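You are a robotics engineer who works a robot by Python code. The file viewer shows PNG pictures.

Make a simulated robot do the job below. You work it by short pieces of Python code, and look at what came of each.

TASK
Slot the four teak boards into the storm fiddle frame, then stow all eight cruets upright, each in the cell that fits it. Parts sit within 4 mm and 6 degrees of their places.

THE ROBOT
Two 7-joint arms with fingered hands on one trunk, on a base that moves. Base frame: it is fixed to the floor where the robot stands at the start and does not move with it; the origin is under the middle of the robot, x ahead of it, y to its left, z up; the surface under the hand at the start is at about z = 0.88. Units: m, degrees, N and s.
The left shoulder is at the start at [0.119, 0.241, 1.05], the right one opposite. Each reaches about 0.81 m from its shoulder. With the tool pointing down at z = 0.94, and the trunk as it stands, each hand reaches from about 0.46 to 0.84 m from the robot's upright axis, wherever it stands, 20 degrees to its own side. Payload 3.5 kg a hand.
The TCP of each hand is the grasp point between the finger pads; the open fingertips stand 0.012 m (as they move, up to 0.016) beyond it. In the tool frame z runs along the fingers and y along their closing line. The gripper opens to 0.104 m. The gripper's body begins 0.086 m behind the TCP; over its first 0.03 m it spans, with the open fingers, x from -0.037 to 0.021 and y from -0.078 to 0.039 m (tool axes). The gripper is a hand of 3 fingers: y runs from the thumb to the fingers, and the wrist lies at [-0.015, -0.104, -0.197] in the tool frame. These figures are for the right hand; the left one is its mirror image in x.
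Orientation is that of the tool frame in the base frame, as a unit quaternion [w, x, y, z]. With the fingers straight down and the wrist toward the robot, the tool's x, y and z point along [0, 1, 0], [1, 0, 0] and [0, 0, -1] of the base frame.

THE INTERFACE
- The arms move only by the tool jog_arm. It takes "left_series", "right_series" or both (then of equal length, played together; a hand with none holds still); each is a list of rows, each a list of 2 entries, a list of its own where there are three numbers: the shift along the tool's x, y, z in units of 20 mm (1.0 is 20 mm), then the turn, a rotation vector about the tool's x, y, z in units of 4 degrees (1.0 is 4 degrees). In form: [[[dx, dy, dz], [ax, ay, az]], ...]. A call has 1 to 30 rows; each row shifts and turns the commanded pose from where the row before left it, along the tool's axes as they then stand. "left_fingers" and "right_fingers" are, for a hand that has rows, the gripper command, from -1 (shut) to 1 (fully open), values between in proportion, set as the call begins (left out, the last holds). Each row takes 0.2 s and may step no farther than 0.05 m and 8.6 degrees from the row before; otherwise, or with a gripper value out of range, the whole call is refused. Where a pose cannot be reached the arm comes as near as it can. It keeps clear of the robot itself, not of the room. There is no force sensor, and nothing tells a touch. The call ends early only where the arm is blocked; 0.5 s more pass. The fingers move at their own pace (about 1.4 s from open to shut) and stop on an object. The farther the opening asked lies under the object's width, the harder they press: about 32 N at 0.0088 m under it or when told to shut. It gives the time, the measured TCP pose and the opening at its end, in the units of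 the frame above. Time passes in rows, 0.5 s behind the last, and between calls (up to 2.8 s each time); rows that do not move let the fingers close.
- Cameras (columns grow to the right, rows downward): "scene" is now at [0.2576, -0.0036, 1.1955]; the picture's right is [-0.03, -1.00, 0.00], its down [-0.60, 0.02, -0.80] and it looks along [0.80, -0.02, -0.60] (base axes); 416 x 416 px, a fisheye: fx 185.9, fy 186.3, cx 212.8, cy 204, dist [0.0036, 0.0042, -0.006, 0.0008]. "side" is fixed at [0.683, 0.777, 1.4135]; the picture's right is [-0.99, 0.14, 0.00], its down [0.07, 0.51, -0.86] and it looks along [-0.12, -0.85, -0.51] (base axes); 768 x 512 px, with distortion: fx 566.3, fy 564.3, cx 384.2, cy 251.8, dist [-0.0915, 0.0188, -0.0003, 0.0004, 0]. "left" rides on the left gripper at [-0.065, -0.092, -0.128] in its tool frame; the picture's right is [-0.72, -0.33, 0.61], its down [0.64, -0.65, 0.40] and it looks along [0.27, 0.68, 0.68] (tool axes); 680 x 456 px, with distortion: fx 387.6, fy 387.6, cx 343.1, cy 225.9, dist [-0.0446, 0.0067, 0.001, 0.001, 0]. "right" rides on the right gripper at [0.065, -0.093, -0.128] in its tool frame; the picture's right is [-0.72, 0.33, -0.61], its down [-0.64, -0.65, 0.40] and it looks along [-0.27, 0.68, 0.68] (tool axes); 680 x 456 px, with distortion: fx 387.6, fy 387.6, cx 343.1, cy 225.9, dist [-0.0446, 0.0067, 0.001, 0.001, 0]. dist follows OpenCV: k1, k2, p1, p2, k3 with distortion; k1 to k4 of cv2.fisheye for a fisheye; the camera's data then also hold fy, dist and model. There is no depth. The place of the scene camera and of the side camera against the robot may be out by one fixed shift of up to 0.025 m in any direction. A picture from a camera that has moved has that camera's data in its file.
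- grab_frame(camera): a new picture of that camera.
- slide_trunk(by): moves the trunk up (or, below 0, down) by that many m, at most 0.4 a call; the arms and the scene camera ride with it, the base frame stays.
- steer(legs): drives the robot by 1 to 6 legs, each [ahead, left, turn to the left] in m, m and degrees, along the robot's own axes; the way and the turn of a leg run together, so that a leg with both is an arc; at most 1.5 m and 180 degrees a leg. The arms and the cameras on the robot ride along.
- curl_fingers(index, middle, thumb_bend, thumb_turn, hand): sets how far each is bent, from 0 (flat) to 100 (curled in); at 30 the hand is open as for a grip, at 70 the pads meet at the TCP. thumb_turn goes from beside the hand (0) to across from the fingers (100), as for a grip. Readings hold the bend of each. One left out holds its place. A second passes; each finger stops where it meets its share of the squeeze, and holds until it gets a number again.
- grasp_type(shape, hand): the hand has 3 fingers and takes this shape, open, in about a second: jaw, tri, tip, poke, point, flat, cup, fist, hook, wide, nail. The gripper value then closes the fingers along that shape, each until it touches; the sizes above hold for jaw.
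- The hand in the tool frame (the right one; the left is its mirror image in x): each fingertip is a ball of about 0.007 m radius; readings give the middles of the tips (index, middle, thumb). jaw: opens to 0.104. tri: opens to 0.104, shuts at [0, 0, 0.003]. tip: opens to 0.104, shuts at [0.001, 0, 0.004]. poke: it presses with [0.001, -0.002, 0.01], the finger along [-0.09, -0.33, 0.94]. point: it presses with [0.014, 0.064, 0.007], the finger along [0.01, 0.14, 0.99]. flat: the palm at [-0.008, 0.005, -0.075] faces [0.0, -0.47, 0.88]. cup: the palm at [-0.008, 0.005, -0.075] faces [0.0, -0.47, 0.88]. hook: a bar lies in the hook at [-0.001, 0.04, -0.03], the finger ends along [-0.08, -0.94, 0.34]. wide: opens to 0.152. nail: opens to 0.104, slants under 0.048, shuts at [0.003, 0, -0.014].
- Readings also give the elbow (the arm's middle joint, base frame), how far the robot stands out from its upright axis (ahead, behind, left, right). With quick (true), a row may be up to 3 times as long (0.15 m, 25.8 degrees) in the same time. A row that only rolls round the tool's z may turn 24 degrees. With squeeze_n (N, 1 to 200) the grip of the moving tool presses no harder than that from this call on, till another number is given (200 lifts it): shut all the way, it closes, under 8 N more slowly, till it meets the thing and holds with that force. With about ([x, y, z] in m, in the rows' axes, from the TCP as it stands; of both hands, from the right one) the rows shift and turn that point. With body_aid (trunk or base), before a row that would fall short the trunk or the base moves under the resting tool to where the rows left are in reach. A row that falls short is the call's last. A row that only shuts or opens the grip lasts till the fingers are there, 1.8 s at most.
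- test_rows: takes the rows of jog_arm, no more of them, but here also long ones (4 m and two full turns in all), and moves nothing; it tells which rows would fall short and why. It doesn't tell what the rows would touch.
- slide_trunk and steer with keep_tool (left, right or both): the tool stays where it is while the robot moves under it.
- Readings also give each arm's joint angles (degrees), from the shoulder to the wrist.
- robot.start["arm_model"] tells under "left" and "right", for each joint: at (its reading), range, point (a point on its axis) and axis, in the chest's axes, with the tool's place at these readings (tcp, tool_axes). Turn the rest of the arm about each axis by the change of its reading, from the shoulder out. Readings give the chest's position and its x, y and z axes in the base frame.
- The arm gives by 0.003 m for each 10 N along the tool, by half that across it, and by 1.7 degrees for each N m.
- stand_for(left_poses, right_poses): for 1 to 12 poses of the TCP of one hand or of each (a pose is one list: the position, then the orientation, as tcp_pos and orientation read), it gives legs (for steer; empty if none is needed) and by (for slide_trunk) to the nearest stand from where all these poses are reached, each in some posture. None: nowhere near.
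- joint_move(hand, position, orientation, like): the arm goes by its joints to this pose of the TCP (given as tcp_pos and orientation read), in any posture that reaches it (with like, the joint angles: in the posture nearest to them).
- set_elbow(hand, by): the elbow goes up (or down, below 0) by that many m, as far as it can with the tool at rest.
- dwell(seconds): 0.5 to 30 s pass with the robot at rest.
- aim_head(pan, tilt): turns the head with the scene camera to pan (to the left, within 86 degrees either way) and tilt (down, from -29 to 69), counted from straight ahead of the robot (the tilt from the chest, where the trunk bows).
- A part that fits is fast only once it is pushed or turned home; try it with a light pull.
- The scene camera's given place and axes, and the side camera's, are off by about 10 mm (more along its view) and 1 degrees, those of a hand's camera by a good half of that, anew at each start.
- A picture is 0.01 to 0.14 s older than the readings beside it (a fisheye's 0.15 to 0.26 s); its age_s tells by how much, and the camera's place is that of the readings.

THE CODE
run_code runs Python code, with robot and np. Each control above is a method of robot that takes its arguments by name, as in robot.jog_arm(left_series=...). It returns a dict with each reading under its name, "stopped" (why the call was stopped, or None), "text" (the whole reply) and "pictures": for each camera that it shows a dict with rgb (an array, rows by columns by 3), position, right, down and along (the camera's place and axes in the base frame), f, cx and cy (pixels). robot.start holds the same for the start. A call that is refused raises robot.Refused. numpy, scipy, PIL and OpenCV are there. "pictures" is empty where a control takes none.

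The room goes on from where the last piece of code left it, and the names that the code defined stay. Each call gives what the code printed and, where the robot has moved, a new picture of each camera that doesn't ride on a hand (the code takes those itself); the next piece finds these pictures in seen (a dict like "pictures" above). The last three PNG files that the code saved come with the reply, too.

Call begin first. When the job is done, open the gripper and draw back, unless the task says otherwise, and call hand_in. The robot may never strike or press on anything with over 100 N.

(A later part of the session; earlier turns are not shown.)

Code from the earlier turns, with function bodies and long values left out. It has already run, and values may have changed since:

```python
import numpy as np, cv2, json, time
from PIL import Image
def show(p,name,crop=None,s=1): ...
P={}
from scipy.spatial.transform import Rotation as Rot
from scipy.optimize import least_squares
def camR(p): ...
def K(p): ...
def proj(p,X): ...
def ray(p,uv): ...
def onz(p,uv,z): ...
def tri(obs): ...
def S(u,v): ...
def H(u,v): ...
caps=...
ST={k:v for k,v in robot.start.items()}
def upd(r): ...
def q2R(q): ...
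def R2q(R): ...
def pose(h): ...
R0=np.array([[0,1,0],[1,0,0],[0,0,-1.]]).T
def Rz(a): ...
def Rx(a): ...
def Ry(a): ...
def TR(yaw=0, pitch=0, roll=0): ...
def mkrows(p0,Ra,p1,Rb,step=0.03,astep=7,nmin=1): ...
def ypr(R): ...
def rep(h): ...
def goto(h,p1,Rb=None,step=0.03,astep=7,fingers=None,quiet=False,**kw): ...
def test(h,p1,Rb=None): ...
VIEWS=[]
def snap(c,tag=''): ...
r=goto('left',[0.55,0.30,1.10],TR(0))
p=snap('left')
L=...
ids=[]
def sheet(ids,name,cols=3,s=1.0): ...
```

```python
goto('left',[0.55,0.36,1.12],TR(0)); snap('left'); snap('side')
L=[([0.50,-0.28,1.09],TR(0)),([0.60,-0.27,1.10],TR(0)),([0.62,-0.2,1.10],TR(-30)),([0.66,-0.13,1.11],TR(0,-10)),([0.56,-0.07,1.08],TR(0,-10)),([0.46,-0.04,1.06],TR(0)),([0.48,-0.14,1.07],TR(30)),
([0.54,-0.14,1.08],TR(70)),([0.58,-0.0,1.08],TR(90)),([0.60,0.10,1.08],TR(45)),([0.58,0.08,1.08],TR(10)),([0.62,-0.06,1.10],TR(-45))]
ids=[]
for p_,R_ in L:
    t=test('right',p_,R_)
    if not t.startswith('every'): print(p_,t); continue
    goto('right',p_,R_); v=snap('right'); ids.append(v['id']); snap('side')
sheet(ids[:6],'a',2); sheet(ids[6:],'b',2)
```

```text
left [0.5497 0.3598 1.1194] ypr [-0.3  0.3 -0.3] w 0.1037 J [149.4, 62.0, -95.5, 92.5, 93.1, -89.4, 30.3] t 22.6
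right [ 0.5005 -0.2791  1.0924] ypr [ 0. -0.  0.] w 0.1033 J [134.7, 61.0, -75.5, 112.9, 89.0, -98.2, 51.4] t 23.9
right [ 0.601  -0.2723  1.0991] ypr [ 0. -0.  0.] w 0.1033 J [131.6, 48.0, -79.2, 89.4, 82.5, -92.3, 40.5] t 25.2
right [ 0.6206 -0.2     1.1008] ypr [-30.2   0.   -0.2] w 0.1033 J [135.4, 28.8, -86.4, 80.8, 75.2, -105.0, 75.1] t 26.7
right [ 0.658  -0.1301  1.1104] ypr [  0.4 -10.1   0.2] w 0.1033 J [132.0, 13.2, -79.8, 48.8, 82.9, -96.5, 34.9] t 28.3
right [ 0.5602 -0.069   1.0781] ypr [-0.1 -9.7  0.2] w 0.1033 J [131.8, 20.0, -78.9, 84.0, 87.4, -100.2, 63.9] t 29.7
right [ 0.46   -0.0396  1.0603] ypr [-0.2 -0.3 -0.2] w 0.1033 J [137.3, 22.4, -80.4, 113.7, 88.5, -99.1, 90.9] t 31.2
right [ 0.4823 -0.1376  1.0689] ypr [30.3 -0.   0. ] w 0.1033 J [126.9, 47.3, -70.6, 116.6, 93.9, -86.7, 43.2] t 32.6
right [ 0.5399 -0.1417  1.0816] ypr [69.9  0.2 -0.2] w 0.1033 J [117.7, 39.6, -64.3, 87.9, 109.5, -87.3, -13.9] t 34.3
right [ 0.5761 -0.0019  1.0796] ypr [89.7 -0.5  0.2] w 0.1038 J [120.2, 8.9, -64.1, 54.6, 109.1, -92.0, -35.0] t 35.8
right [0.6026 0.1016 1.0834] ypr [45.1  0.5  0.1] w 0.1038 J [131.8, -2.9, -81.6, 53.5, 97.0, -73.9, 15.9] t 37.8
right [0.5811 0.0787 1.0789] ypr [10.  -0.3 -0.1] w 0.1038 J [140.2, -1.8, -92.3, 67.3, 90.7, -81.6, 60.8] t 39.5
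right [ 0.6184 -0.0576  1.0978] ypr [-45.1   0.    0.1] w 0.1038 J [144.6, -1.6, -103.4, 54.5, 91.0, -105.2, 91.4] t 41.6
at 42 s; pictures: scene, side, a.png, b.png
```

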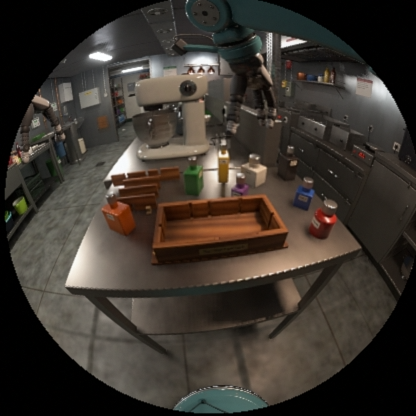

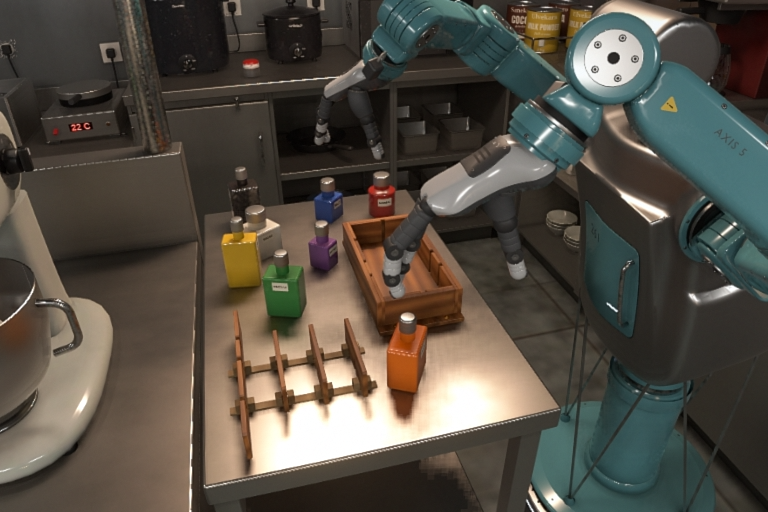

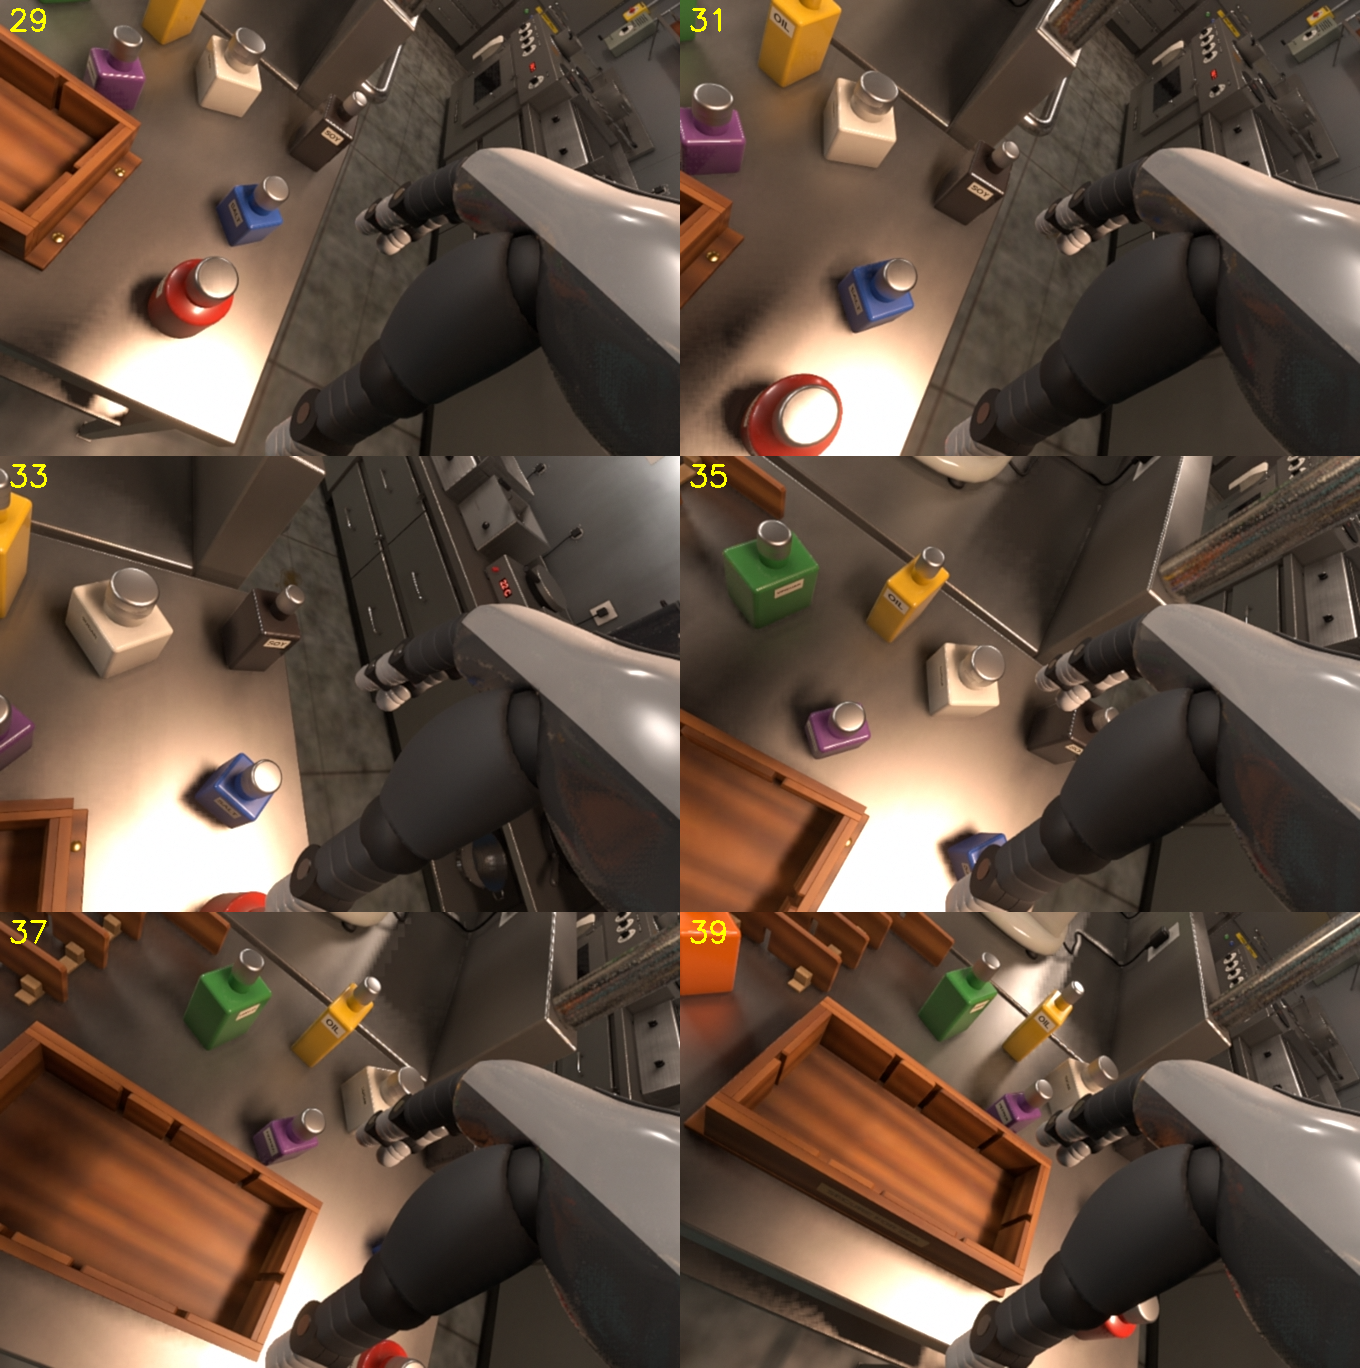

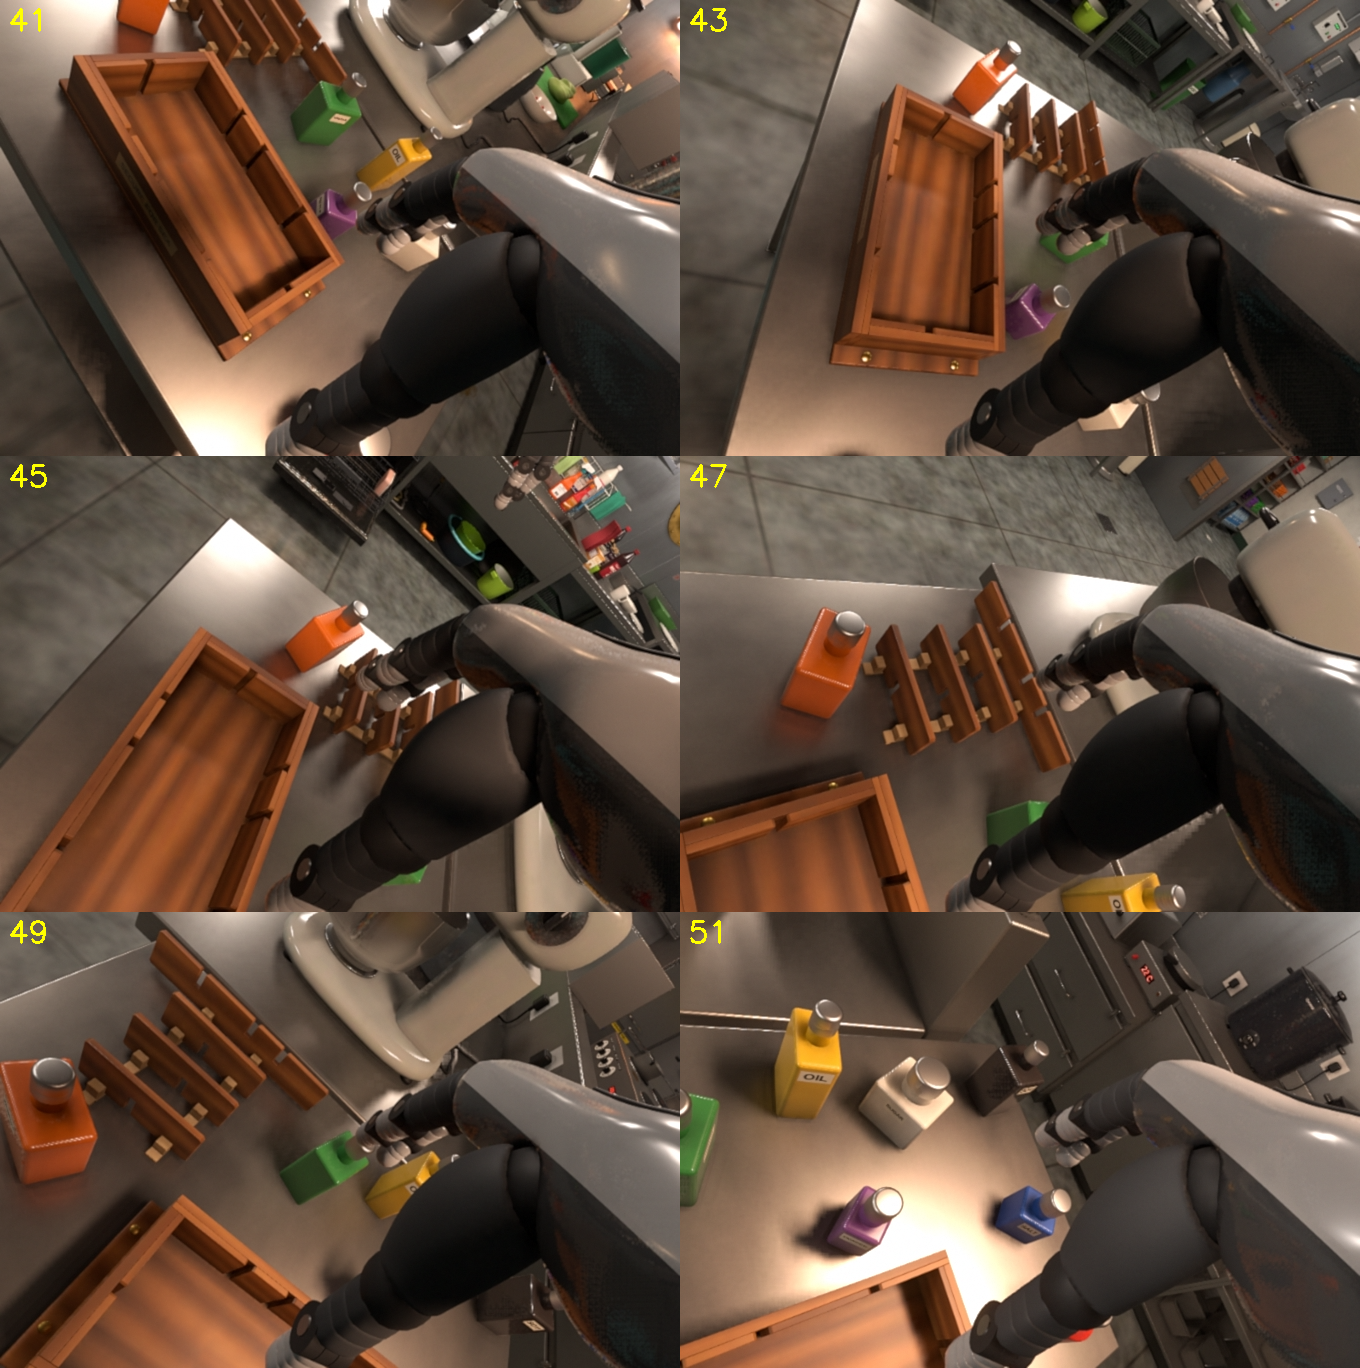

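```python
OBS={
'FL':{13:(407,208),15:(399,343),17:(353,285),19:(329,272),23:(451,348),37:(38,111),39:(148,85),41:(214,51),43:(323,111),45:(319,250),47:(206,319),49:(183,283),2:S(657,535),0:H(767,340),4:H(935,259)},
'FR':{13:(316,111),15:(349,141),17:(463,55),19:(524,74),21:(608,157),29:(137,125),37:(322,292),39:(371,252),41:(342,262),43:(324,350),51:(266,338),2:S(535,256),1:H(353,402)},
'NR':{13:(378,41),15:(443,75),17:(607,49),19:(665,135),29:(27,235),37:(260,449),39:(341,374),43:(169,334),2:S(776,224),1:H(272,568)},
'NL':{13:(514,106),15:(561,290),17:(484,351),19:(392,378),39:(27,194),41:(73,55),43:(217,85),45:(203,172),2:S(953,483),0:H(921,471)},
'orange':{7:(587,344),9:(555,429),11:(589,104),13:(469,250),43:(334,47),45:(360,153),47:(170,168),49:(53,161),2:S(762,583),0:H(651,427),4:H(769,389)},
'green':{9:(608,21),19:(308,123),21:(350,194),23:(525,143),25:(651,305),35:(94,78),37:(251,49),39:(311,49),2:S(318,360),0:H(721,149),1:H(265,126)},
'purple':{19:(434,77),21:(506,156),29:(128,37),31:(33,97),35:(169,260),37:(312,208),39:(363,176),41:(362,192),43:(381,296),51:(207,290),2:S(461,260),0:H(920,84),1:H(339,302)},
'white':{21:(484,47),29:(250,41),31:(198,87),33:(134,131),35:(307,207),51:(250,162),2:S(229,208),1:H(465,267)},
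'blue':{29:(275,189),31:(220,274),33:(265,319),51:(379,289),2:S(481,108),1:H(507,468)},
'red':{29:(217,275),31:(128,414),2:S(669,88)},
'yellow':{19:(338,32),21:(384,89),35:(253,100),37:(373,73),39:(397,76),51:(145,100),2:S(163,245),0:H(750,27),1:H(411,156)},
'soy':{29:(360,99),31:(331,150),33:(293,138),51:(359,136),2:S(178,68)},
'tabNL':{45:(231,62),2:(559,410)},
}
print([(v['id'],v['cam']) for v in VIEWS[:8]])
CAL={'left':np.zeros(6),'right':np.zeros(6),'side':np.zeros(6),'scene':np.zeros(6)}
def cal(v,c=None,extra=None):
    c=(CAL if c is None else c)[v['cam']]
    R=camR(v); q=dict(v); pos=v['position']+R@c[:3]; R=R@Rot.from_rotvec(c[3:]).as_matrix()
    if extra is None: extra=v.get('extra')
    if extra is not None: pos=pos+extra[:3]; R=Rot.from_rotvec(extra[3:]).as_matrix()@R
    q['position']=pos;q['right'],q['down'],q['along']=R.T; return q
def BA(OBS,pern=(0.0005,0.0015)):
    names=list(OBS); vids=sorted({i for o in OBS.values() for i in o})
    X0=np.array([tri([(cal(VIEWS[i]),uv) for i,uv in OBS[n].items()])[0] for n in names])
    x0=np.r_[CAL['left'],CAL['right'],CAL['side'],X0.ravel(),np.zeros(6*len(vids))]
    def f(x,det=False):
        c={'left':x[:6],'right':x[6:12],'side':x[12:18]};X=x[18:18+X0.size].reshape(-1,3);E=x[18+X0.size:].reshape(-1,6)
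        res=[];D={}
        for j,i in enumerate(vids):
            q=cal(VIEWS[i],c,E[j]); ns=[k for k,n in enumerate(names) if i in OBS[n]]
            e=proj(q,X[ns])-np.array([OBS[names[k]][i] for k in ns]); res.append(e.ravel())
            D[i]={names[k]:np.round(ee,1).tolist() for k,ee in zip(ns,e)}
        if det: return c,X,E,D
        pr=np.r_[[0.006]*3,[0.01]*3]
        return np.r_[np.concatenate(res),x[:6]/pr,x[6:12]/pr,x[12:18]/pr/3,(E/np.r_[[pern[0]]*3,[pern[1]]*3]).ravel()]
    s=least_squares(f,x0,loss='soft_l1',x_scale=0.01); c,X,E,D=f(s.x,True)
    return c,dict(zip(names,X)),dict(zip(vids,E)),D
c,X,E,D=BA(OBS)
print(c)
for k in X: print(k,X[k])
for i in D: print(i,D[i])
```

```text
[(0, 'left'), (1, 'right'), (2, 'side'), (3, 'scene'), (4, 'left'), (5, 'right'), (6, 'side'), (7, 'left')]
{'left': array([-0.0003,  0.0033, -0.0034, -0.0035, -0.0034, -0.0065]), 'right': array([-0.0005, -0.0057, -0.0065,  0.0021, -0.0073,  0.0026]), 'side': array([ 0.0026,  0.0075, -0.0177, -0.0084, -0.005 ,  0.0013])}
FL [0.6018 0.139  0.9308]
FR [ 0.6308 -0.1105  0.9302]
NR [ 0.5039 -0.1271  0.9287]
NL [0.4724 0.1246 0.9285]
orange [0.576  0.2391 0.9768]
green [0.7361 0.0671 0.9825]
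purple [ 0.6721 -0.0557  0.9598]
white [ 0.7851 -0.116   0.9652]
blue [ 0.6527 -0.2345  0.9587]
red [ 0.5438 -0.2382  0.9659]
yellow [ 0.8071 -0.0205  0.9968]
soy [ 0.8185 -0.2454  0.9906]
tabNL [0.3948 0.3304 0.8756]
0 {'FL': [0.5, -0.2], 'NL': [-0.0, -0.7], 'orange': [-0.5, 0.5], 'green': [-1.1, -0.7], 'purple': [-0.4, 0.8], 'yellow': [-0.5, 0.2]}
1 {'FR': [-0.3, 0.7], 'NR': [-3.9, 3.3], 'green': [0.3, -0.7], 'purple': [0.1, 0.2], 'white': [0.0, -0.6], 'blue': [0.5, -0.5], 'yellow': [-0.2, -0.4]}
2 {'FL': [-0.1, -1.4], 'FR': [1.0, -0.5], 'NR': [-0.6, 0.4], 'NL': [-0.2, 1.6], 'orange': [0.1, 0.2], 'green': [0.2, -0.3], 'purple': [-0.3, -0.2], 'white': [0.3, 0.5], 'blue': [-0.2, 0.5], 'red': [0.6, -1.2], 'yellow': [-0.4, 0.1], 'soy': [-0.4, 0.1], 'tabNL': [0.2, -0.1]}
4 {'FL': [0.5, -1.0], 'orange': [0.1, -0.1]}
7 {'orange': [-0.0, 0.7]}
9 {'orange': [0.2, -0.3], 'green': [0.2, 0.7]}
11 {'orange': [0.6, 0.4]}
13 {'FL': [0.9, 1.9], 'FR': [-1.0, 0.5], 'NR': [0.7, -0.6], 'NL': [0.2, 0.8], 'orange': [-0.5, -0.2]}
15 {'FL': [-0.7, -0.2], 'FR': [0.8, 0.1], 'NR': [0.5, -0.1], 'NL': [-1.4, -11.4]}
17 {'FL': [-0.1, -0.1], 'FR': [0.9, 4.7], 'NR': [0.6, -2.3], 'NL': [-1.3, -0.5]}
19 {'FL': [-1.1, -2.2], 'FR': [-2.8, -0.3], 'NR': [0.3, -0.4], 'NL': [0.9, 6.5], 'green': [0.3, 0.3], 'purple': [0.6, 0.7], 'yellow': [-0.1, -0.0]}
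21 {'FR': [1.0, -0.2], 'green': [1.6, 0.1], 'purple': [-1.2, -0.5], 'white': [-0.5, 0.2], 'yellow': [-1.3, -1.0]}
23 {'FL': [0.1, 1.6], 'green': [0.8, -0.1]}
25 {'green': [-0.6, 0.3]}
29 {'FR': [1.2, -0.7], 'NR': [0.8, 0.9], 'purple': [-1.1, -0.5], 'white': [-0.2, 0.2], 'blue': [0.3, -0.0], 'red': [-0.2, 1.3], 'soy': [-0.3, 0.3]}
31 {'purple': [-0.1, 0.8], 'white': [-0.0, 0.3], 'blue': [-0.8, 0.5], 'red': [0.0, -1.0], 'soy': [-1.2, -0.2]}
33 {'white': [-0.4, 0.7], 'blue': [-0.3, 0.4], 'soy': [0.8, 0.0]}
35 {'green': [0.4, -0.7], 'purple': [-0.3, 0.3], 'white': [0.6, -0.3], 'yellow': [-0.3, 0.7]}
37 {'FL': [-0.1, -0.1], 'FR': [0.0, 0.1], 'NR': [-1.5, -2.1], 'green': [1.1, -0.6], 'purple': [1.7, 0.5], 'yellow': [-1.1, 0.4]}
39 {'FL': [-0.2, 0.8], 'FR': [0.2, -1.8], 'NR': [-0.0, -3.3], 'NL': [-0.9, -0.9], 'green': [-0.5, 0.3], 'purple': [0.8, 1.5], 'yellow': [-0.4, 0.1]}
41 {'FL': [-1.6, -0.5], 'FR': [1.1, -0.0], 'NL': [-0.4, 0.6], 'purple': [0.5, -0.4]}
43 {'FL': [-0.7, 23.5], 'FR': [-0.5, 0.4], 'NR': [4.3, -0.3], 'NL': [0.2, -0.7], 'orange': [0.1, -0.0], 'purple': [0.7, 0.5]}
45 {'FL': [0.5, 1.0], 'NL': [-1.1, -0.1], 'orange': [1.0, 0.2], 'tabNL': [0.1, 0.1]}
47 {'FL': [0.5, -1.4], 'orange': [0.7, -0.3]}
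49 {'FL': [-1.5, -0.2], 'orange': [0.1, 0.2]}
51 {'FR': [-0.8, 1.3], 'purple': [-0.6, -0.2], 'white': [1.3, -0.4], 'blue': [0.4, -1.4], 'yellow': [1.1, -0.2], 'soy': [0.3, -0.4]}
at 42 s; pictures: none, as the robot has not moved
```

```python
for n,i in [('NL',15),('FL',43),('NL',19),('FR',17),('NR',1),('NR',43)]: OBS[n].pop(i)
c,X,E,D=BA(OBS); CAL.update(c)
for i in E: VIEWS[i]['extra']=E[i] if VIEWS[i]['cam']!='side' else None
print(c); print({k:X[k] for k in ['FL','FR','NR','NL']})
def rect(v,o,ex,ey,xr,yr,res=0.00025,grid=0.01):
    # image columns along ex, rows along -ey
    xs=np.arange(xr[0],xr[1],res); ys=np.arange(yr[1],yr[0],-res)
    G=np.array(o)+xs[None,:,None]*np.array(ex)+ys[:,None,None]*np.array(ey)
    q=cal(v); uv=proj(q,G.reshape(-1,3)).reshape(len(ys),len(xs),2).astype(np.float32)
    im=cv2.remap(v['rgb'],uv[...,0],uv[...,1],cv2.INTER_CUBIC)
    im=(255*(im/255.)**0.7).astype(np.uint8)
    if grid:
        for x in np.arange(np.ceil(xr[0]/grid)*grid,xr[1],grid):
            c_=int(round((x-xr[0])/res)); cv2.line(im,(c_,0),(c_,8),(0,255,255),1); cv2.line(im,(c_,len(ys)-8),(c_,len(ys)),(0,255,255),1)
            if round(x/grid)%2==0: cv2.putText(im,'%d'%round(x*1000),(c_-10,22),0,0.4,(0,255,255),1)
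            for y in np.arange(np.ceil(yr[0]/grid)*grid,yr[1],grid):
                r_=int(round((yr[1]-y)/res)); cv2.circle(im,(c_,r_),1,(0,255,255),-1)
        for y in np.arange(np.ceil(yr[0]/grid)*grid,yr[1],grid):
            r_=int(round((yr[1]-y)/res)); cv2.putText(im,'%d'%round(y*1000),(2,r_+4),0,0.4,(0,255,255),1)
    cv2.putText(im,str(v['id']),(40,50),0,0.8,(255,255,0),2)
    return im
def save(ims,name,cols=1):
    ims=list(ims)
    while len(ims)%cols: ims.append(np.zeros_like(ims[0]))
    Image.fromarray(np.vstack([np.hstack(ims[i:i+cols]) for i in range(0,len(ims),cols)])).save(name+'.png')
FC=np.mean([X[k] for k in ['FL','FR','NR','NL']],0); FY=6.9; FRm=Rz(FY); print(FC)
for nm,ids in zip('abc',[(37,45),(19,17),(43,41)]):
    save([rect(VIEWS[i],FC,-FRm[:,1],FRm[:,0],(-0.14,0.14),(-0.075,0.075)) for i in ids],nm)
```

```text
{'left': array([-0.0004,  0.0038, -0.0036, -0.0015, -0.0039, -0.0074]), 'right': array([-0.0015, -0.0057, -0.0069,  0.0027, -0.0042,  0.0028]), 'side': array([ 0.0028,  0.007 , -0.0182, -0.0087, -0.0051,  0.0022])}
{'FL': array([0.6021, 0.1391, 0.9304]), 'FR': array([ 0.6308, -0.1104,  0.9302]), 'NR': array([ 0.5037, -0.1265,  0.9296]), 'NL': array([0.4721, 0.1241, 0.9292])}
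[0.5522 0.0066 0.9299]
at 42 s; pictures: a.png, b.png, c.png
```

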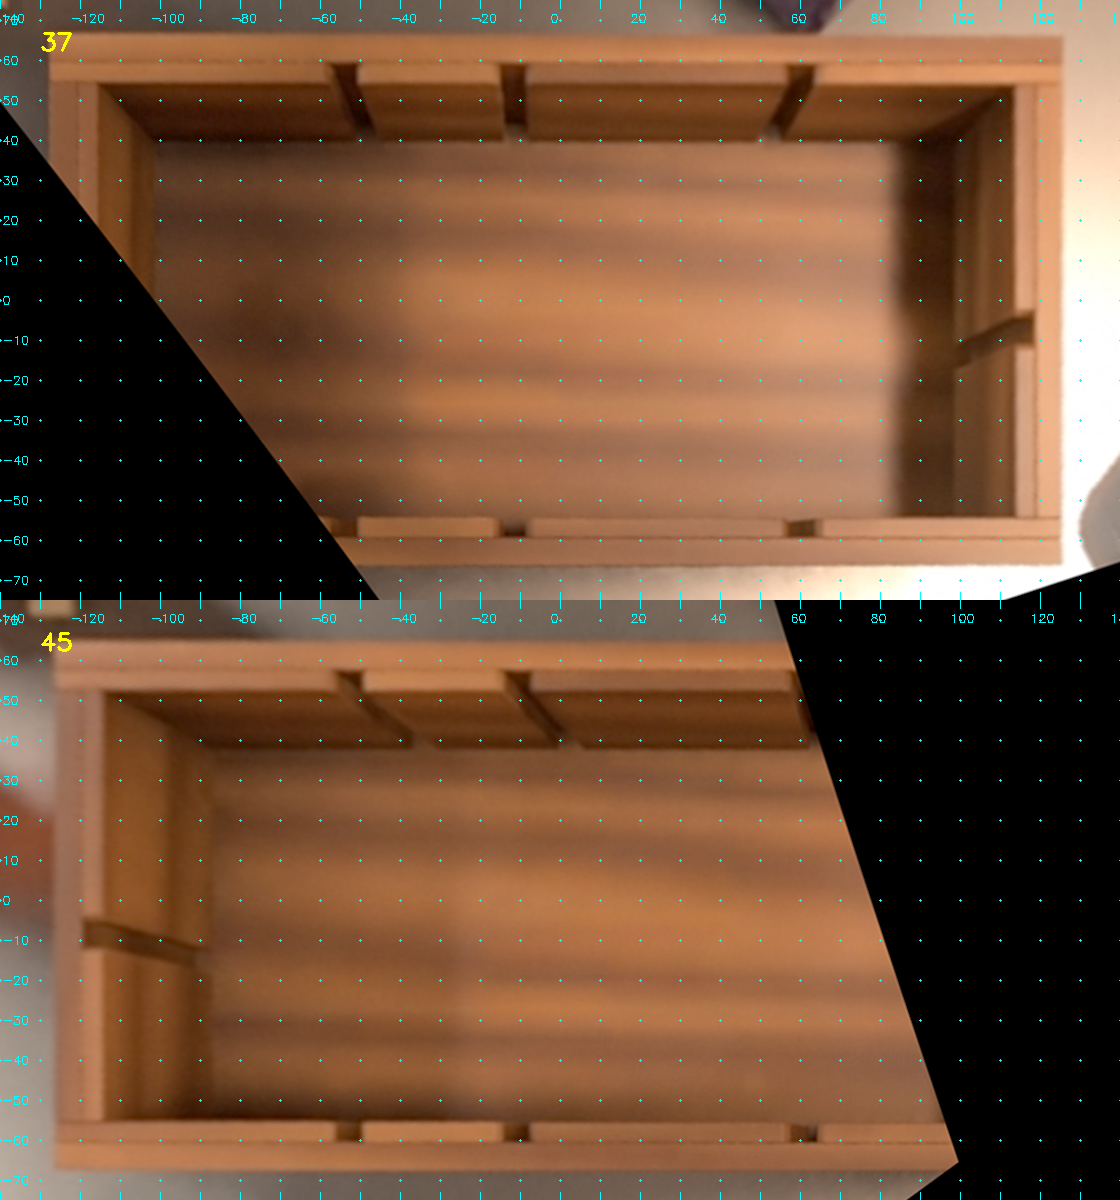

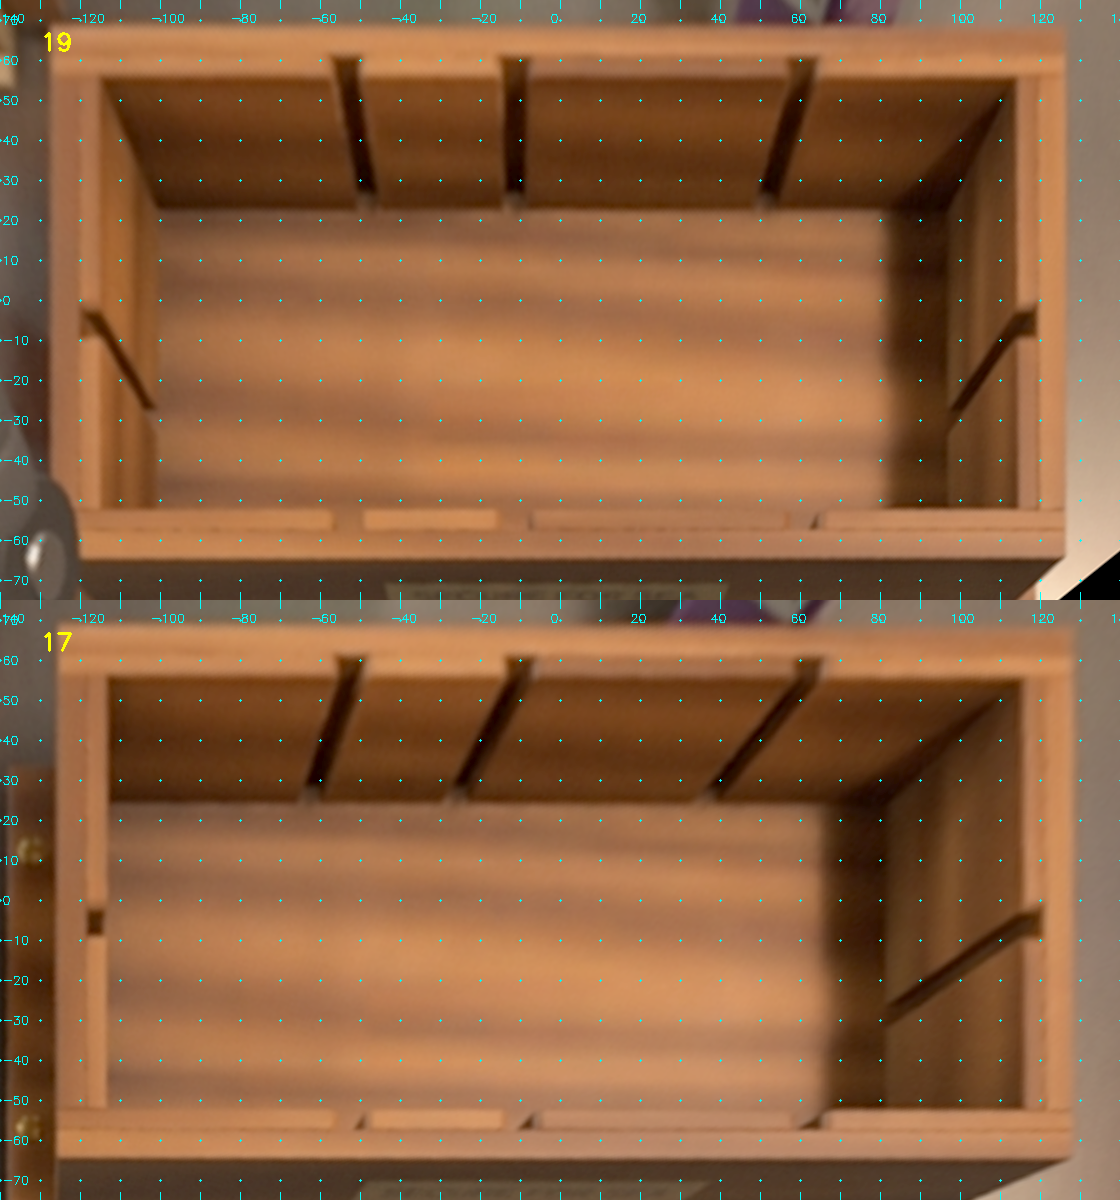

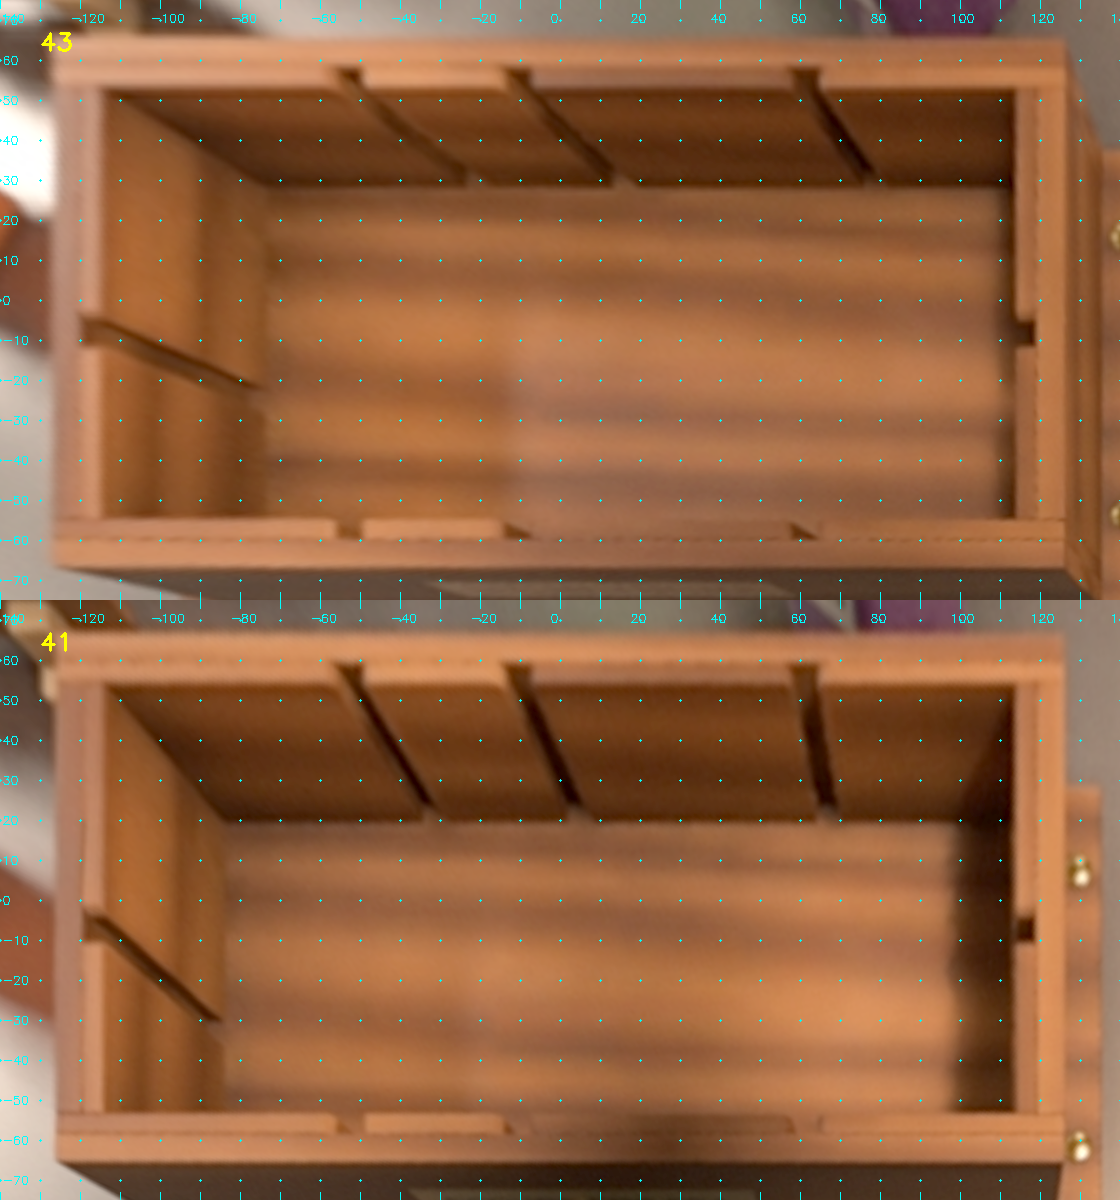

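```python
from scipy.ndimage import map_coordinates
HM={}
for h,poly in {'left':[(0,148),(100,135),(170,115),(215,115),(240,133),(290,155),(338,195),(338,212),(315,222),(315,238),(290,238),(270,215),(255,210),(290,255),(315,315),(335,325),(365,360),(390,362),(405,395),(432,420),(432,456),(380,456),(345,428),(295,385),(265,385),(200,345),(155,305),(150,340),(60,420),(0,456)],
 'right':[(680,205),(600,190),(520,150),(480,146),(460,165),(410,180),(355,212),(355,232),(378,238),(380,255),(405,255),(415,238),(445,228),(455,245),(400,290),(378,340),(355,350),(325,388),(300,395),(290,420),(265,435),(265,456),(335,456),(385,420),(415,415),(480,385),(540,335),(560,375),(640,456),(680,456)]}.items():
    m=np.zeros((456,680),np.uint8); cv2.fillPoly(m,[np.array(poly,np.int32)],1); HM[h]=cv2.dilate(m,np.ones((11,11),np.uint8))>0
def occl(C,Pts,boxes):
    # boxes: (centre,R,half)
    o=np.zeros(len(Pts),bool)
    for c_,R_,hf in boxes:
        a=(C-c_)@R_; d=(Pts-C)@R_; d=np.where(np.abs(d)<1e-9,1e-9,d); hf=np.array(hf)-0.0003
        t1=(-hf-a)/d; t2=(hf-a)/d
        tn=np.minimum(t1,t2).max(1); tf=np.maximum(t1,t2).min(1)
        o|=(tn<tf)&(tn<1)&(tf>0)
    return o
def measure(v,q,segs,boxes=(),rng=2.5,spacing=0.006,mask=True,thr=4):
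    # segs: array (n,2,3). returns seg idx, t, uv, normal, strength
    if 'f32' not in v: v['f32']=cv2.GaussianBlur(v['rgb'].astype(np.float32),(0,0),0.5)
    im=v['f32']; Hh,W=im.shape[:2]; out=[]
    off=np.arange(-rng-1,rng+1.01,0.25)
    for k,(A,B) in enumerate(segs):
        Ln=np.linalg.norm(B-A); n=max(1,int(Ln/spacing)); ts=(np.arange(n)+0.5)/n
        Pm=A+ts[:,None]*(B-A); dd=(B-A)/n*0.35
        ok=~occl(q['position'],Pm,boxes)&~occl(q['position'],Pm+dd,boxes)&~occl(q['position'],Pm-dd,boxes)
        Xc=(Pm-q['position'])@camR(q); ok&=(Xc[:,2]>0.02)&(np.hypot(Xc[:,0],Xc[:,1])<1.3*Xc[:,2])
        U=proj(q,Pm); T=(proj(q,Pm+dd)-proj(q,Pm-dd))/2
        for t,u,tt,o in zip(ts,U,T,ok):
            if not o or not(6<u[0]<W-6 and 6<u[1]<Hh-6): continue
            if mask is True and v['cam'] in HM and HM[v['cam']][int(u[1]),int(u[0])]: continue
            if isinstance(mask,np.ndarray) and mask[int(u[1]),int(u[0])]: continue
            if np.linalg.norm(tt)<0.4: continue
            nn=np.array([-tt[1],tt[0]])/np.linalg.norm(tt)
            G=u+np.linspace(-1,1,7)[:,None,None]*tt+off[None,:,None]*nn
            pr=np.stack([map_coordinates(im[...,c_],[G[...,1],G[...,0]],order=1,mode='nearest').mean(0) for c_ in range(3)],1)
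            g=np.linalg.norm(pr[6:]-pr[:-6],axis=1)/1.5; oo=off[3:-3]
            j=np.argmax(g)
            if j==0 or j==len(g)-1 or g[j]<thr*1.7: continue
            w=np.clip(g-0.75*g[j],0,None)*(np.abs(oo-oo[j])<1.3); d=(w*oo).sum()/w.sum()
            out.append((k,t,*(u+d*nn),*nn,g[j]))
    return np.array(out).reshape(-1,7)
def eres(q,segs,M):
    k=M[:,0].astype(int); Pm=segs[k,0]+M[:,1:2]*(segs[k,1]-segs[k,0])
    return ((proj(q,Pm)-M[:,2:4])*M[:,4:6]).sum(1)
def frame_model(f):
    cx,cy,zt,yaw,Lo,Wo,Li,Wi,dep,s1,s2,s3,vl,sw,sd=f
    R_=Rz(np.degrees(yaw)); o=np.array([cx,cy,zt]); w=sw/2; sg=[]
    ys=[-Li,s3-w,s3+w,s2-w,s2+w,s1-w,s1+w,Li]
    for a in(1,-1):
        sg+=[[(a*Wo,-Lo,0),(a*Wo,Lo,0)],[(-Wo,a*Lo,0),(Wo,a*Lo,0)]]
        for j in range(0,8,2):
            sg+=[[(a*Wi,ys[j],0),(a*Wi,ys[j+1],0)],[(a*Wi,ys[j],-dep),(a*Wi,ys[j+1],-dep)]]
        for y in ys[1:-1]: sg+=[[(a*Wi,y,0),(a*(Wi+sd),y,0)],[(a*Wi,y,-0.002),(a*Wi,y,-dep+0.004)]]
        for s in(s1,s2,s3): sg+=[[(a*(Wi+sd),s-w,0),(a*(Wi+sd),s+w,0)]]
        for x0,x1 in[(-Wi,vl-w),(vl+w,Wi)]: sg+=[[(x0,a*Li,0),(x1,a*Li,0)],[(x0,a*Li,-dep),(x1,a*Li,-dep)]]
        for x in(vl-w,vl+w): sg+=[[(x,a*Li,0),(x,a*(Li+sd),0)],[(x,a*Li,-0.002),(x,a*Li,-dep+0.004)]]
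        sg+=[[(vl-w,a*(Li+sd),0),(vl+w,a*(Li+sd),0)]]
    sg=np.array(sg)@R_.T+o
    bx=[(o+R_@np.array([a*(Wo+Wi)/2,0,-dep/2]),R_,((Wo-Wi)/2,Lo,dep/2)) for a in(1,-1)]+[(o+R_@np.array([0,a*(Lo+Li)/2,-dep/2]),R_,(Wo,(Lo-Li)/2,dep/2)) for a in(1,-1)]
    return sg,bx
def overlay(v,segs,boxes=(),s=3,crop=None,col=(0,255,255),im=None,margin=15,gamma=0.75):
    q=cal(v); pts=[]
    for A,B in segs:
        n=max(2,int(np.linalg.norm(B-A)/0.002)); Pm=A+np.linspace(0,1,n)[:,None]*(B-A)
        Xc=(Pm-q['position'])@camR(q); ok=~occl(q['position'],Pm,boxes)&(Xc[:,2]>0.02)&(np.hypot(Xc[:,0],Xc[:,1])<1.3*Xc[:,2])
        if ok.any(): pts.append(proj(q,Pm[ok]))
    pts=np.vstack(pts) if pts else np.zeros((1,2)); Hh,W=v['rgb'].shape[:2]
    if crop is None: crop=(int(max(0,pts[:,0].min()-margin)),int(max(0,pts[:,1].min()-margin)),int(min(W,pts[:,0].max()+margin)),int(min(Hh,pts[:,1].max()+margin)))
    if im is None:
        im=cv2.resize(v['rgb'][crop[1]:crop[3],crop[0]:crop[2]],None,fx=s,fy=s,interpolation=cv2.INTER_CUBIC); im=(255*(im/255.)**gamma).astype(np.uint8)
    for u in pts:
        x=(u[0]-crop[0]+0.5)*s-0.5; y=(u[1]-crop[1]+0.5)*s-0.5
        if 0<=x<im.shape[1]-1 and 0<=y<im.shape[0]-1: im[int(round(y)),int(round(x))]=col; 
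    return im
# depth estimate from floor edges
for i,vv in [(37,0.040),(19,0.023),(43,0.0285),(41,0.020)]:
    q=cal(VIEWS[i]); c_=(q['position']-FC)@FRm; print(i,c_,(0.054-vv)/(vv-c_[0])*c_[2])
```

```text
37 [-0.0624  0.0037  0.2967] 0.04056455249906595
19 [-0.1874  0.0099  0.2697] 0.03974460099147469
43 [-0.1388 -0.1976  0.2848] 0.04340117411638232
41 [-0.2017 -0.1063  0.2725] 0.041777543534397645
at 42 s; pictures: none, as the robot has not moved
```

```python
FP=np.array([FC[0],FC[1],FC[2],np.radians(6.9),0.126,0.066,0.114,0.054,0.041,0.0533,0.0113,-0.0607,-0.0073,0.007,0.005])
fv=[0,1,2,4,13,15,17,19,21,23,29,35,37,39,41,43,45,47,49,51]
def frameBA(fv,OBS,iters=(3,2.5,2),pern=(0.0004,0.001)):
    global FP
    names=[n for n in OBS if n not in('FL','FR','NL','NR')]; vids=sorted(set(fv)|{i for n in names for i in OBS[n]})
    for rng in iters:
        sg,bx=frame_model(FP); M={i:measure(VIEWS[i],cal(VIEWS[i]),sg,bx,rng) for i in fv}
        X0=np.array([tri([(cal(VIEWS[i]),uv) for i,uv in OBS[n].items()])[0] for n in names])
        E0=np.array([VIEWS[i].get('extra') if VIEWS[i].get('extra') is not None else np.zeros(6) for i in vids])
        x0=np.r_[CAL['left'],CAL['right'],CAL['side'],FP,X0.ravel(),E0.ravel()]; nf=18+len(FP)
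        def f(x,det=False):
            c={'left':x[:6],'right':x[6:12],'side':x[12:18]};sg,_=frame_model(x[18:nf]);X=x[nf:nf+X0.size].reshape(-1,3);E=x[nf+X0.size:].reshape(-1,6)
            res=[];D={}
            for j,i in enumerate(vids):
                q=cal(VIEWS[i],c,E[j]); ns=[k for k,n in enumerate(names) if i in OBS[n]]
                if ns: res.append((proj(q,X[ns])-np.array([OBS[names[k]][i] for k in ns])).ravel()*1.2)
                if i in M and len(M[i]): e=eres(q,sg,M[i]); res.append(e); D[i]=(len(e),round(float(np.median(np.abs(e))),2))
            if det: return c,x[18:nf],dict(zip(names,X)),dict(zip(vids,E)),D
            pr=np.r_[[0.006]*3,[0.01]*3]
            return np.r_[np.concatenate(res),x[:6]/pr,x[6:12]/pr,x[12:18]/pr/3,0.7*(E/np.r_[[pern[0]]*3,[pern[1]]*3]).ravel()]
        s=least_squares(f,x0,loss='soft_l1',f_scale=0.7,x_scale=0.01,max_nfev=15); c,FP,X,E,D=f(s.x,True); CAL.update(c)
        for i in E: VIEWS[i]['extra']=E[i]
        print(FP,np.degrees(FP[3]))
    return c,X,E,D
t0=time.time()
c,X,E,D=frameBA(fv,OBS); print(c,X,D,time.time()-t0)
for i in E: print(i,np.round(E[i]*1000,1))
sg,bx=frame_model(FP)
for n,i in zip('abc',(37,19,2)): Image.fromarray(overlay(VIEWS[i],sg,bx,3 if i!=2 else 6)).save(n+'.png')
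```

```text
[ 0.5528  0.0067  0.9318  0.1213  0.1263  0.0661  0.1142  0.0542  0.0432  0.0528  0.0109 -0.0611 -0.0071  0.0065  0.005 ] 6.948778924086193
[ 0.5528  0.0067  0.9319  0.1212  0.1263  0.0661  0.1142  0.0542  0.0432  0.0528  0.0108 -0.0611 -0.0071  0.0065  0.0049] 6.945432965678172
[ 0.5528  0.0067  0.9318  0.1213  0.1263  0.0661  0.1142  0.0541  0.0432  0.0528  0.0108 -0.0611 -0.0071  0.0065  0.0049] 6.951640964997128
{'left': array([-0.0007,  0.0048, -0.0035,  0.0014, -0.0033, -0.0099]), 'right': array([-0.0008, -0.006 , -0.0075,  0.0044, -0.0034,  0.0008]), 'side': array([ 0.0045,  0.005 , -0.0154, -0.0102, -0.0069,  0.0049])} {'orange': array([0.5762, 0.2393, 0.978 ]), 'green': array([0.7359, 0.0671, 0.9839]), 'purple': array([ 0.6724, -0.0556,  0.9616]), 'white': array([ 0.7846, -0.1157,  0.9677]), 'blue': array([ 0.653 , -0.2342,  0.9605]), 'red': array([ 0.5443, -0.238 ,  0.9663]), 'yellow': array([ 0.8066, -0.0204,  0.9989]), 'soy': array([ 0.8186, -0.2447,  0.9927]), 'tabNL': array([0.3963, 0.3305, 0.8775])} {0: (182, 0.13), 1: (235, 0.13), 2: (285, 0.15), 4: (21, 0.08), 13: (372, 0.25), 15: (319, 0.28), 17: (333, 0.15), 19: (337, 0.12), 21: (207, 0.13), 23: (105, 0.12), 29: (101, 0.12), 35: (97, 0.23), 37: (280, 0.14), 39: (334, 0.13), 41: (338, 0.15), 43: (308, 0.12), 45: (239, 0.13), 47: (109, 0.16), 49: (127, 0.18), 51: (127, 0.38)} 120.1290032863617
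0 [-0.3  1.1  0.   1.2  0.9  0.8]
1 [-0.3  0.5  0.   0.6  0.5  0.7]
2 [-0.  0.  0.  0. -0.  0.]
4 [ 0.2 -0.6  0.2 -1.  -0.5 -0.2]
7 [-0.1  0.2 -0.   0.3  0.2  0.1]
9 [-0.1 -0.1 -0.1  0.   0.3 -0.5]
11 [-0.3 -0.  -0.1  0.   0.3 -0.2]
13 [ 0.  -0.4 -1.7  1.1  0.5  2.3]
15 [ 0.8 -0.1 -0.8 -2.9  0.  -1. ]
17 [-0.6 -0.3  0.2 -0.1 -1.   0.7]
19 [-0.3 -0.   0.3  0.   0.3 -0.3]
21 [ 0.8 -0.4  1.1 -0.6 -0.6 -0.4]
23 [-0.2 -0.1 -0.   0.   0.5  0.1]
25 [-0.2  0.4  0.   0.4  0.3  0.1]
29 [-0.7 -0.4  0.2  0.2  0.3 -0.4]
31 [-0.1  0.6 -0.8  0.6  0.8  0.4]
33 [-0.5  0.1 -0.1  0.3  0.7 -0.2]
35 [-0.1 -0.  -0.   0.2 -0.3 -0.6]
37 [ 0.9 -0.1 -0.4 -0.2 -0.3 -0.4]
39 [ 0.5  0.4 -1.3  1.  -0.6  0.7]
41 [-0.7 -0.2  0.7  0.4 -0.9  0.2]
43 [ 1.  -0.1  0.2 -0.9 -2.  -1.5]
45 [ 1.4 -0.3  0.8 -1.4 -2.4 -0.5]
47 [ 1.6  1.   0.1 -0.  -2.   0.1]
49 [ 0.1  0.3 -0.8  0.8  0.1  0.8]
51 [ 0.4 -0.1  0.6 -0.3 -0.8  0.3]
at 42 s; pictures: a.png, b.png, c.png
```

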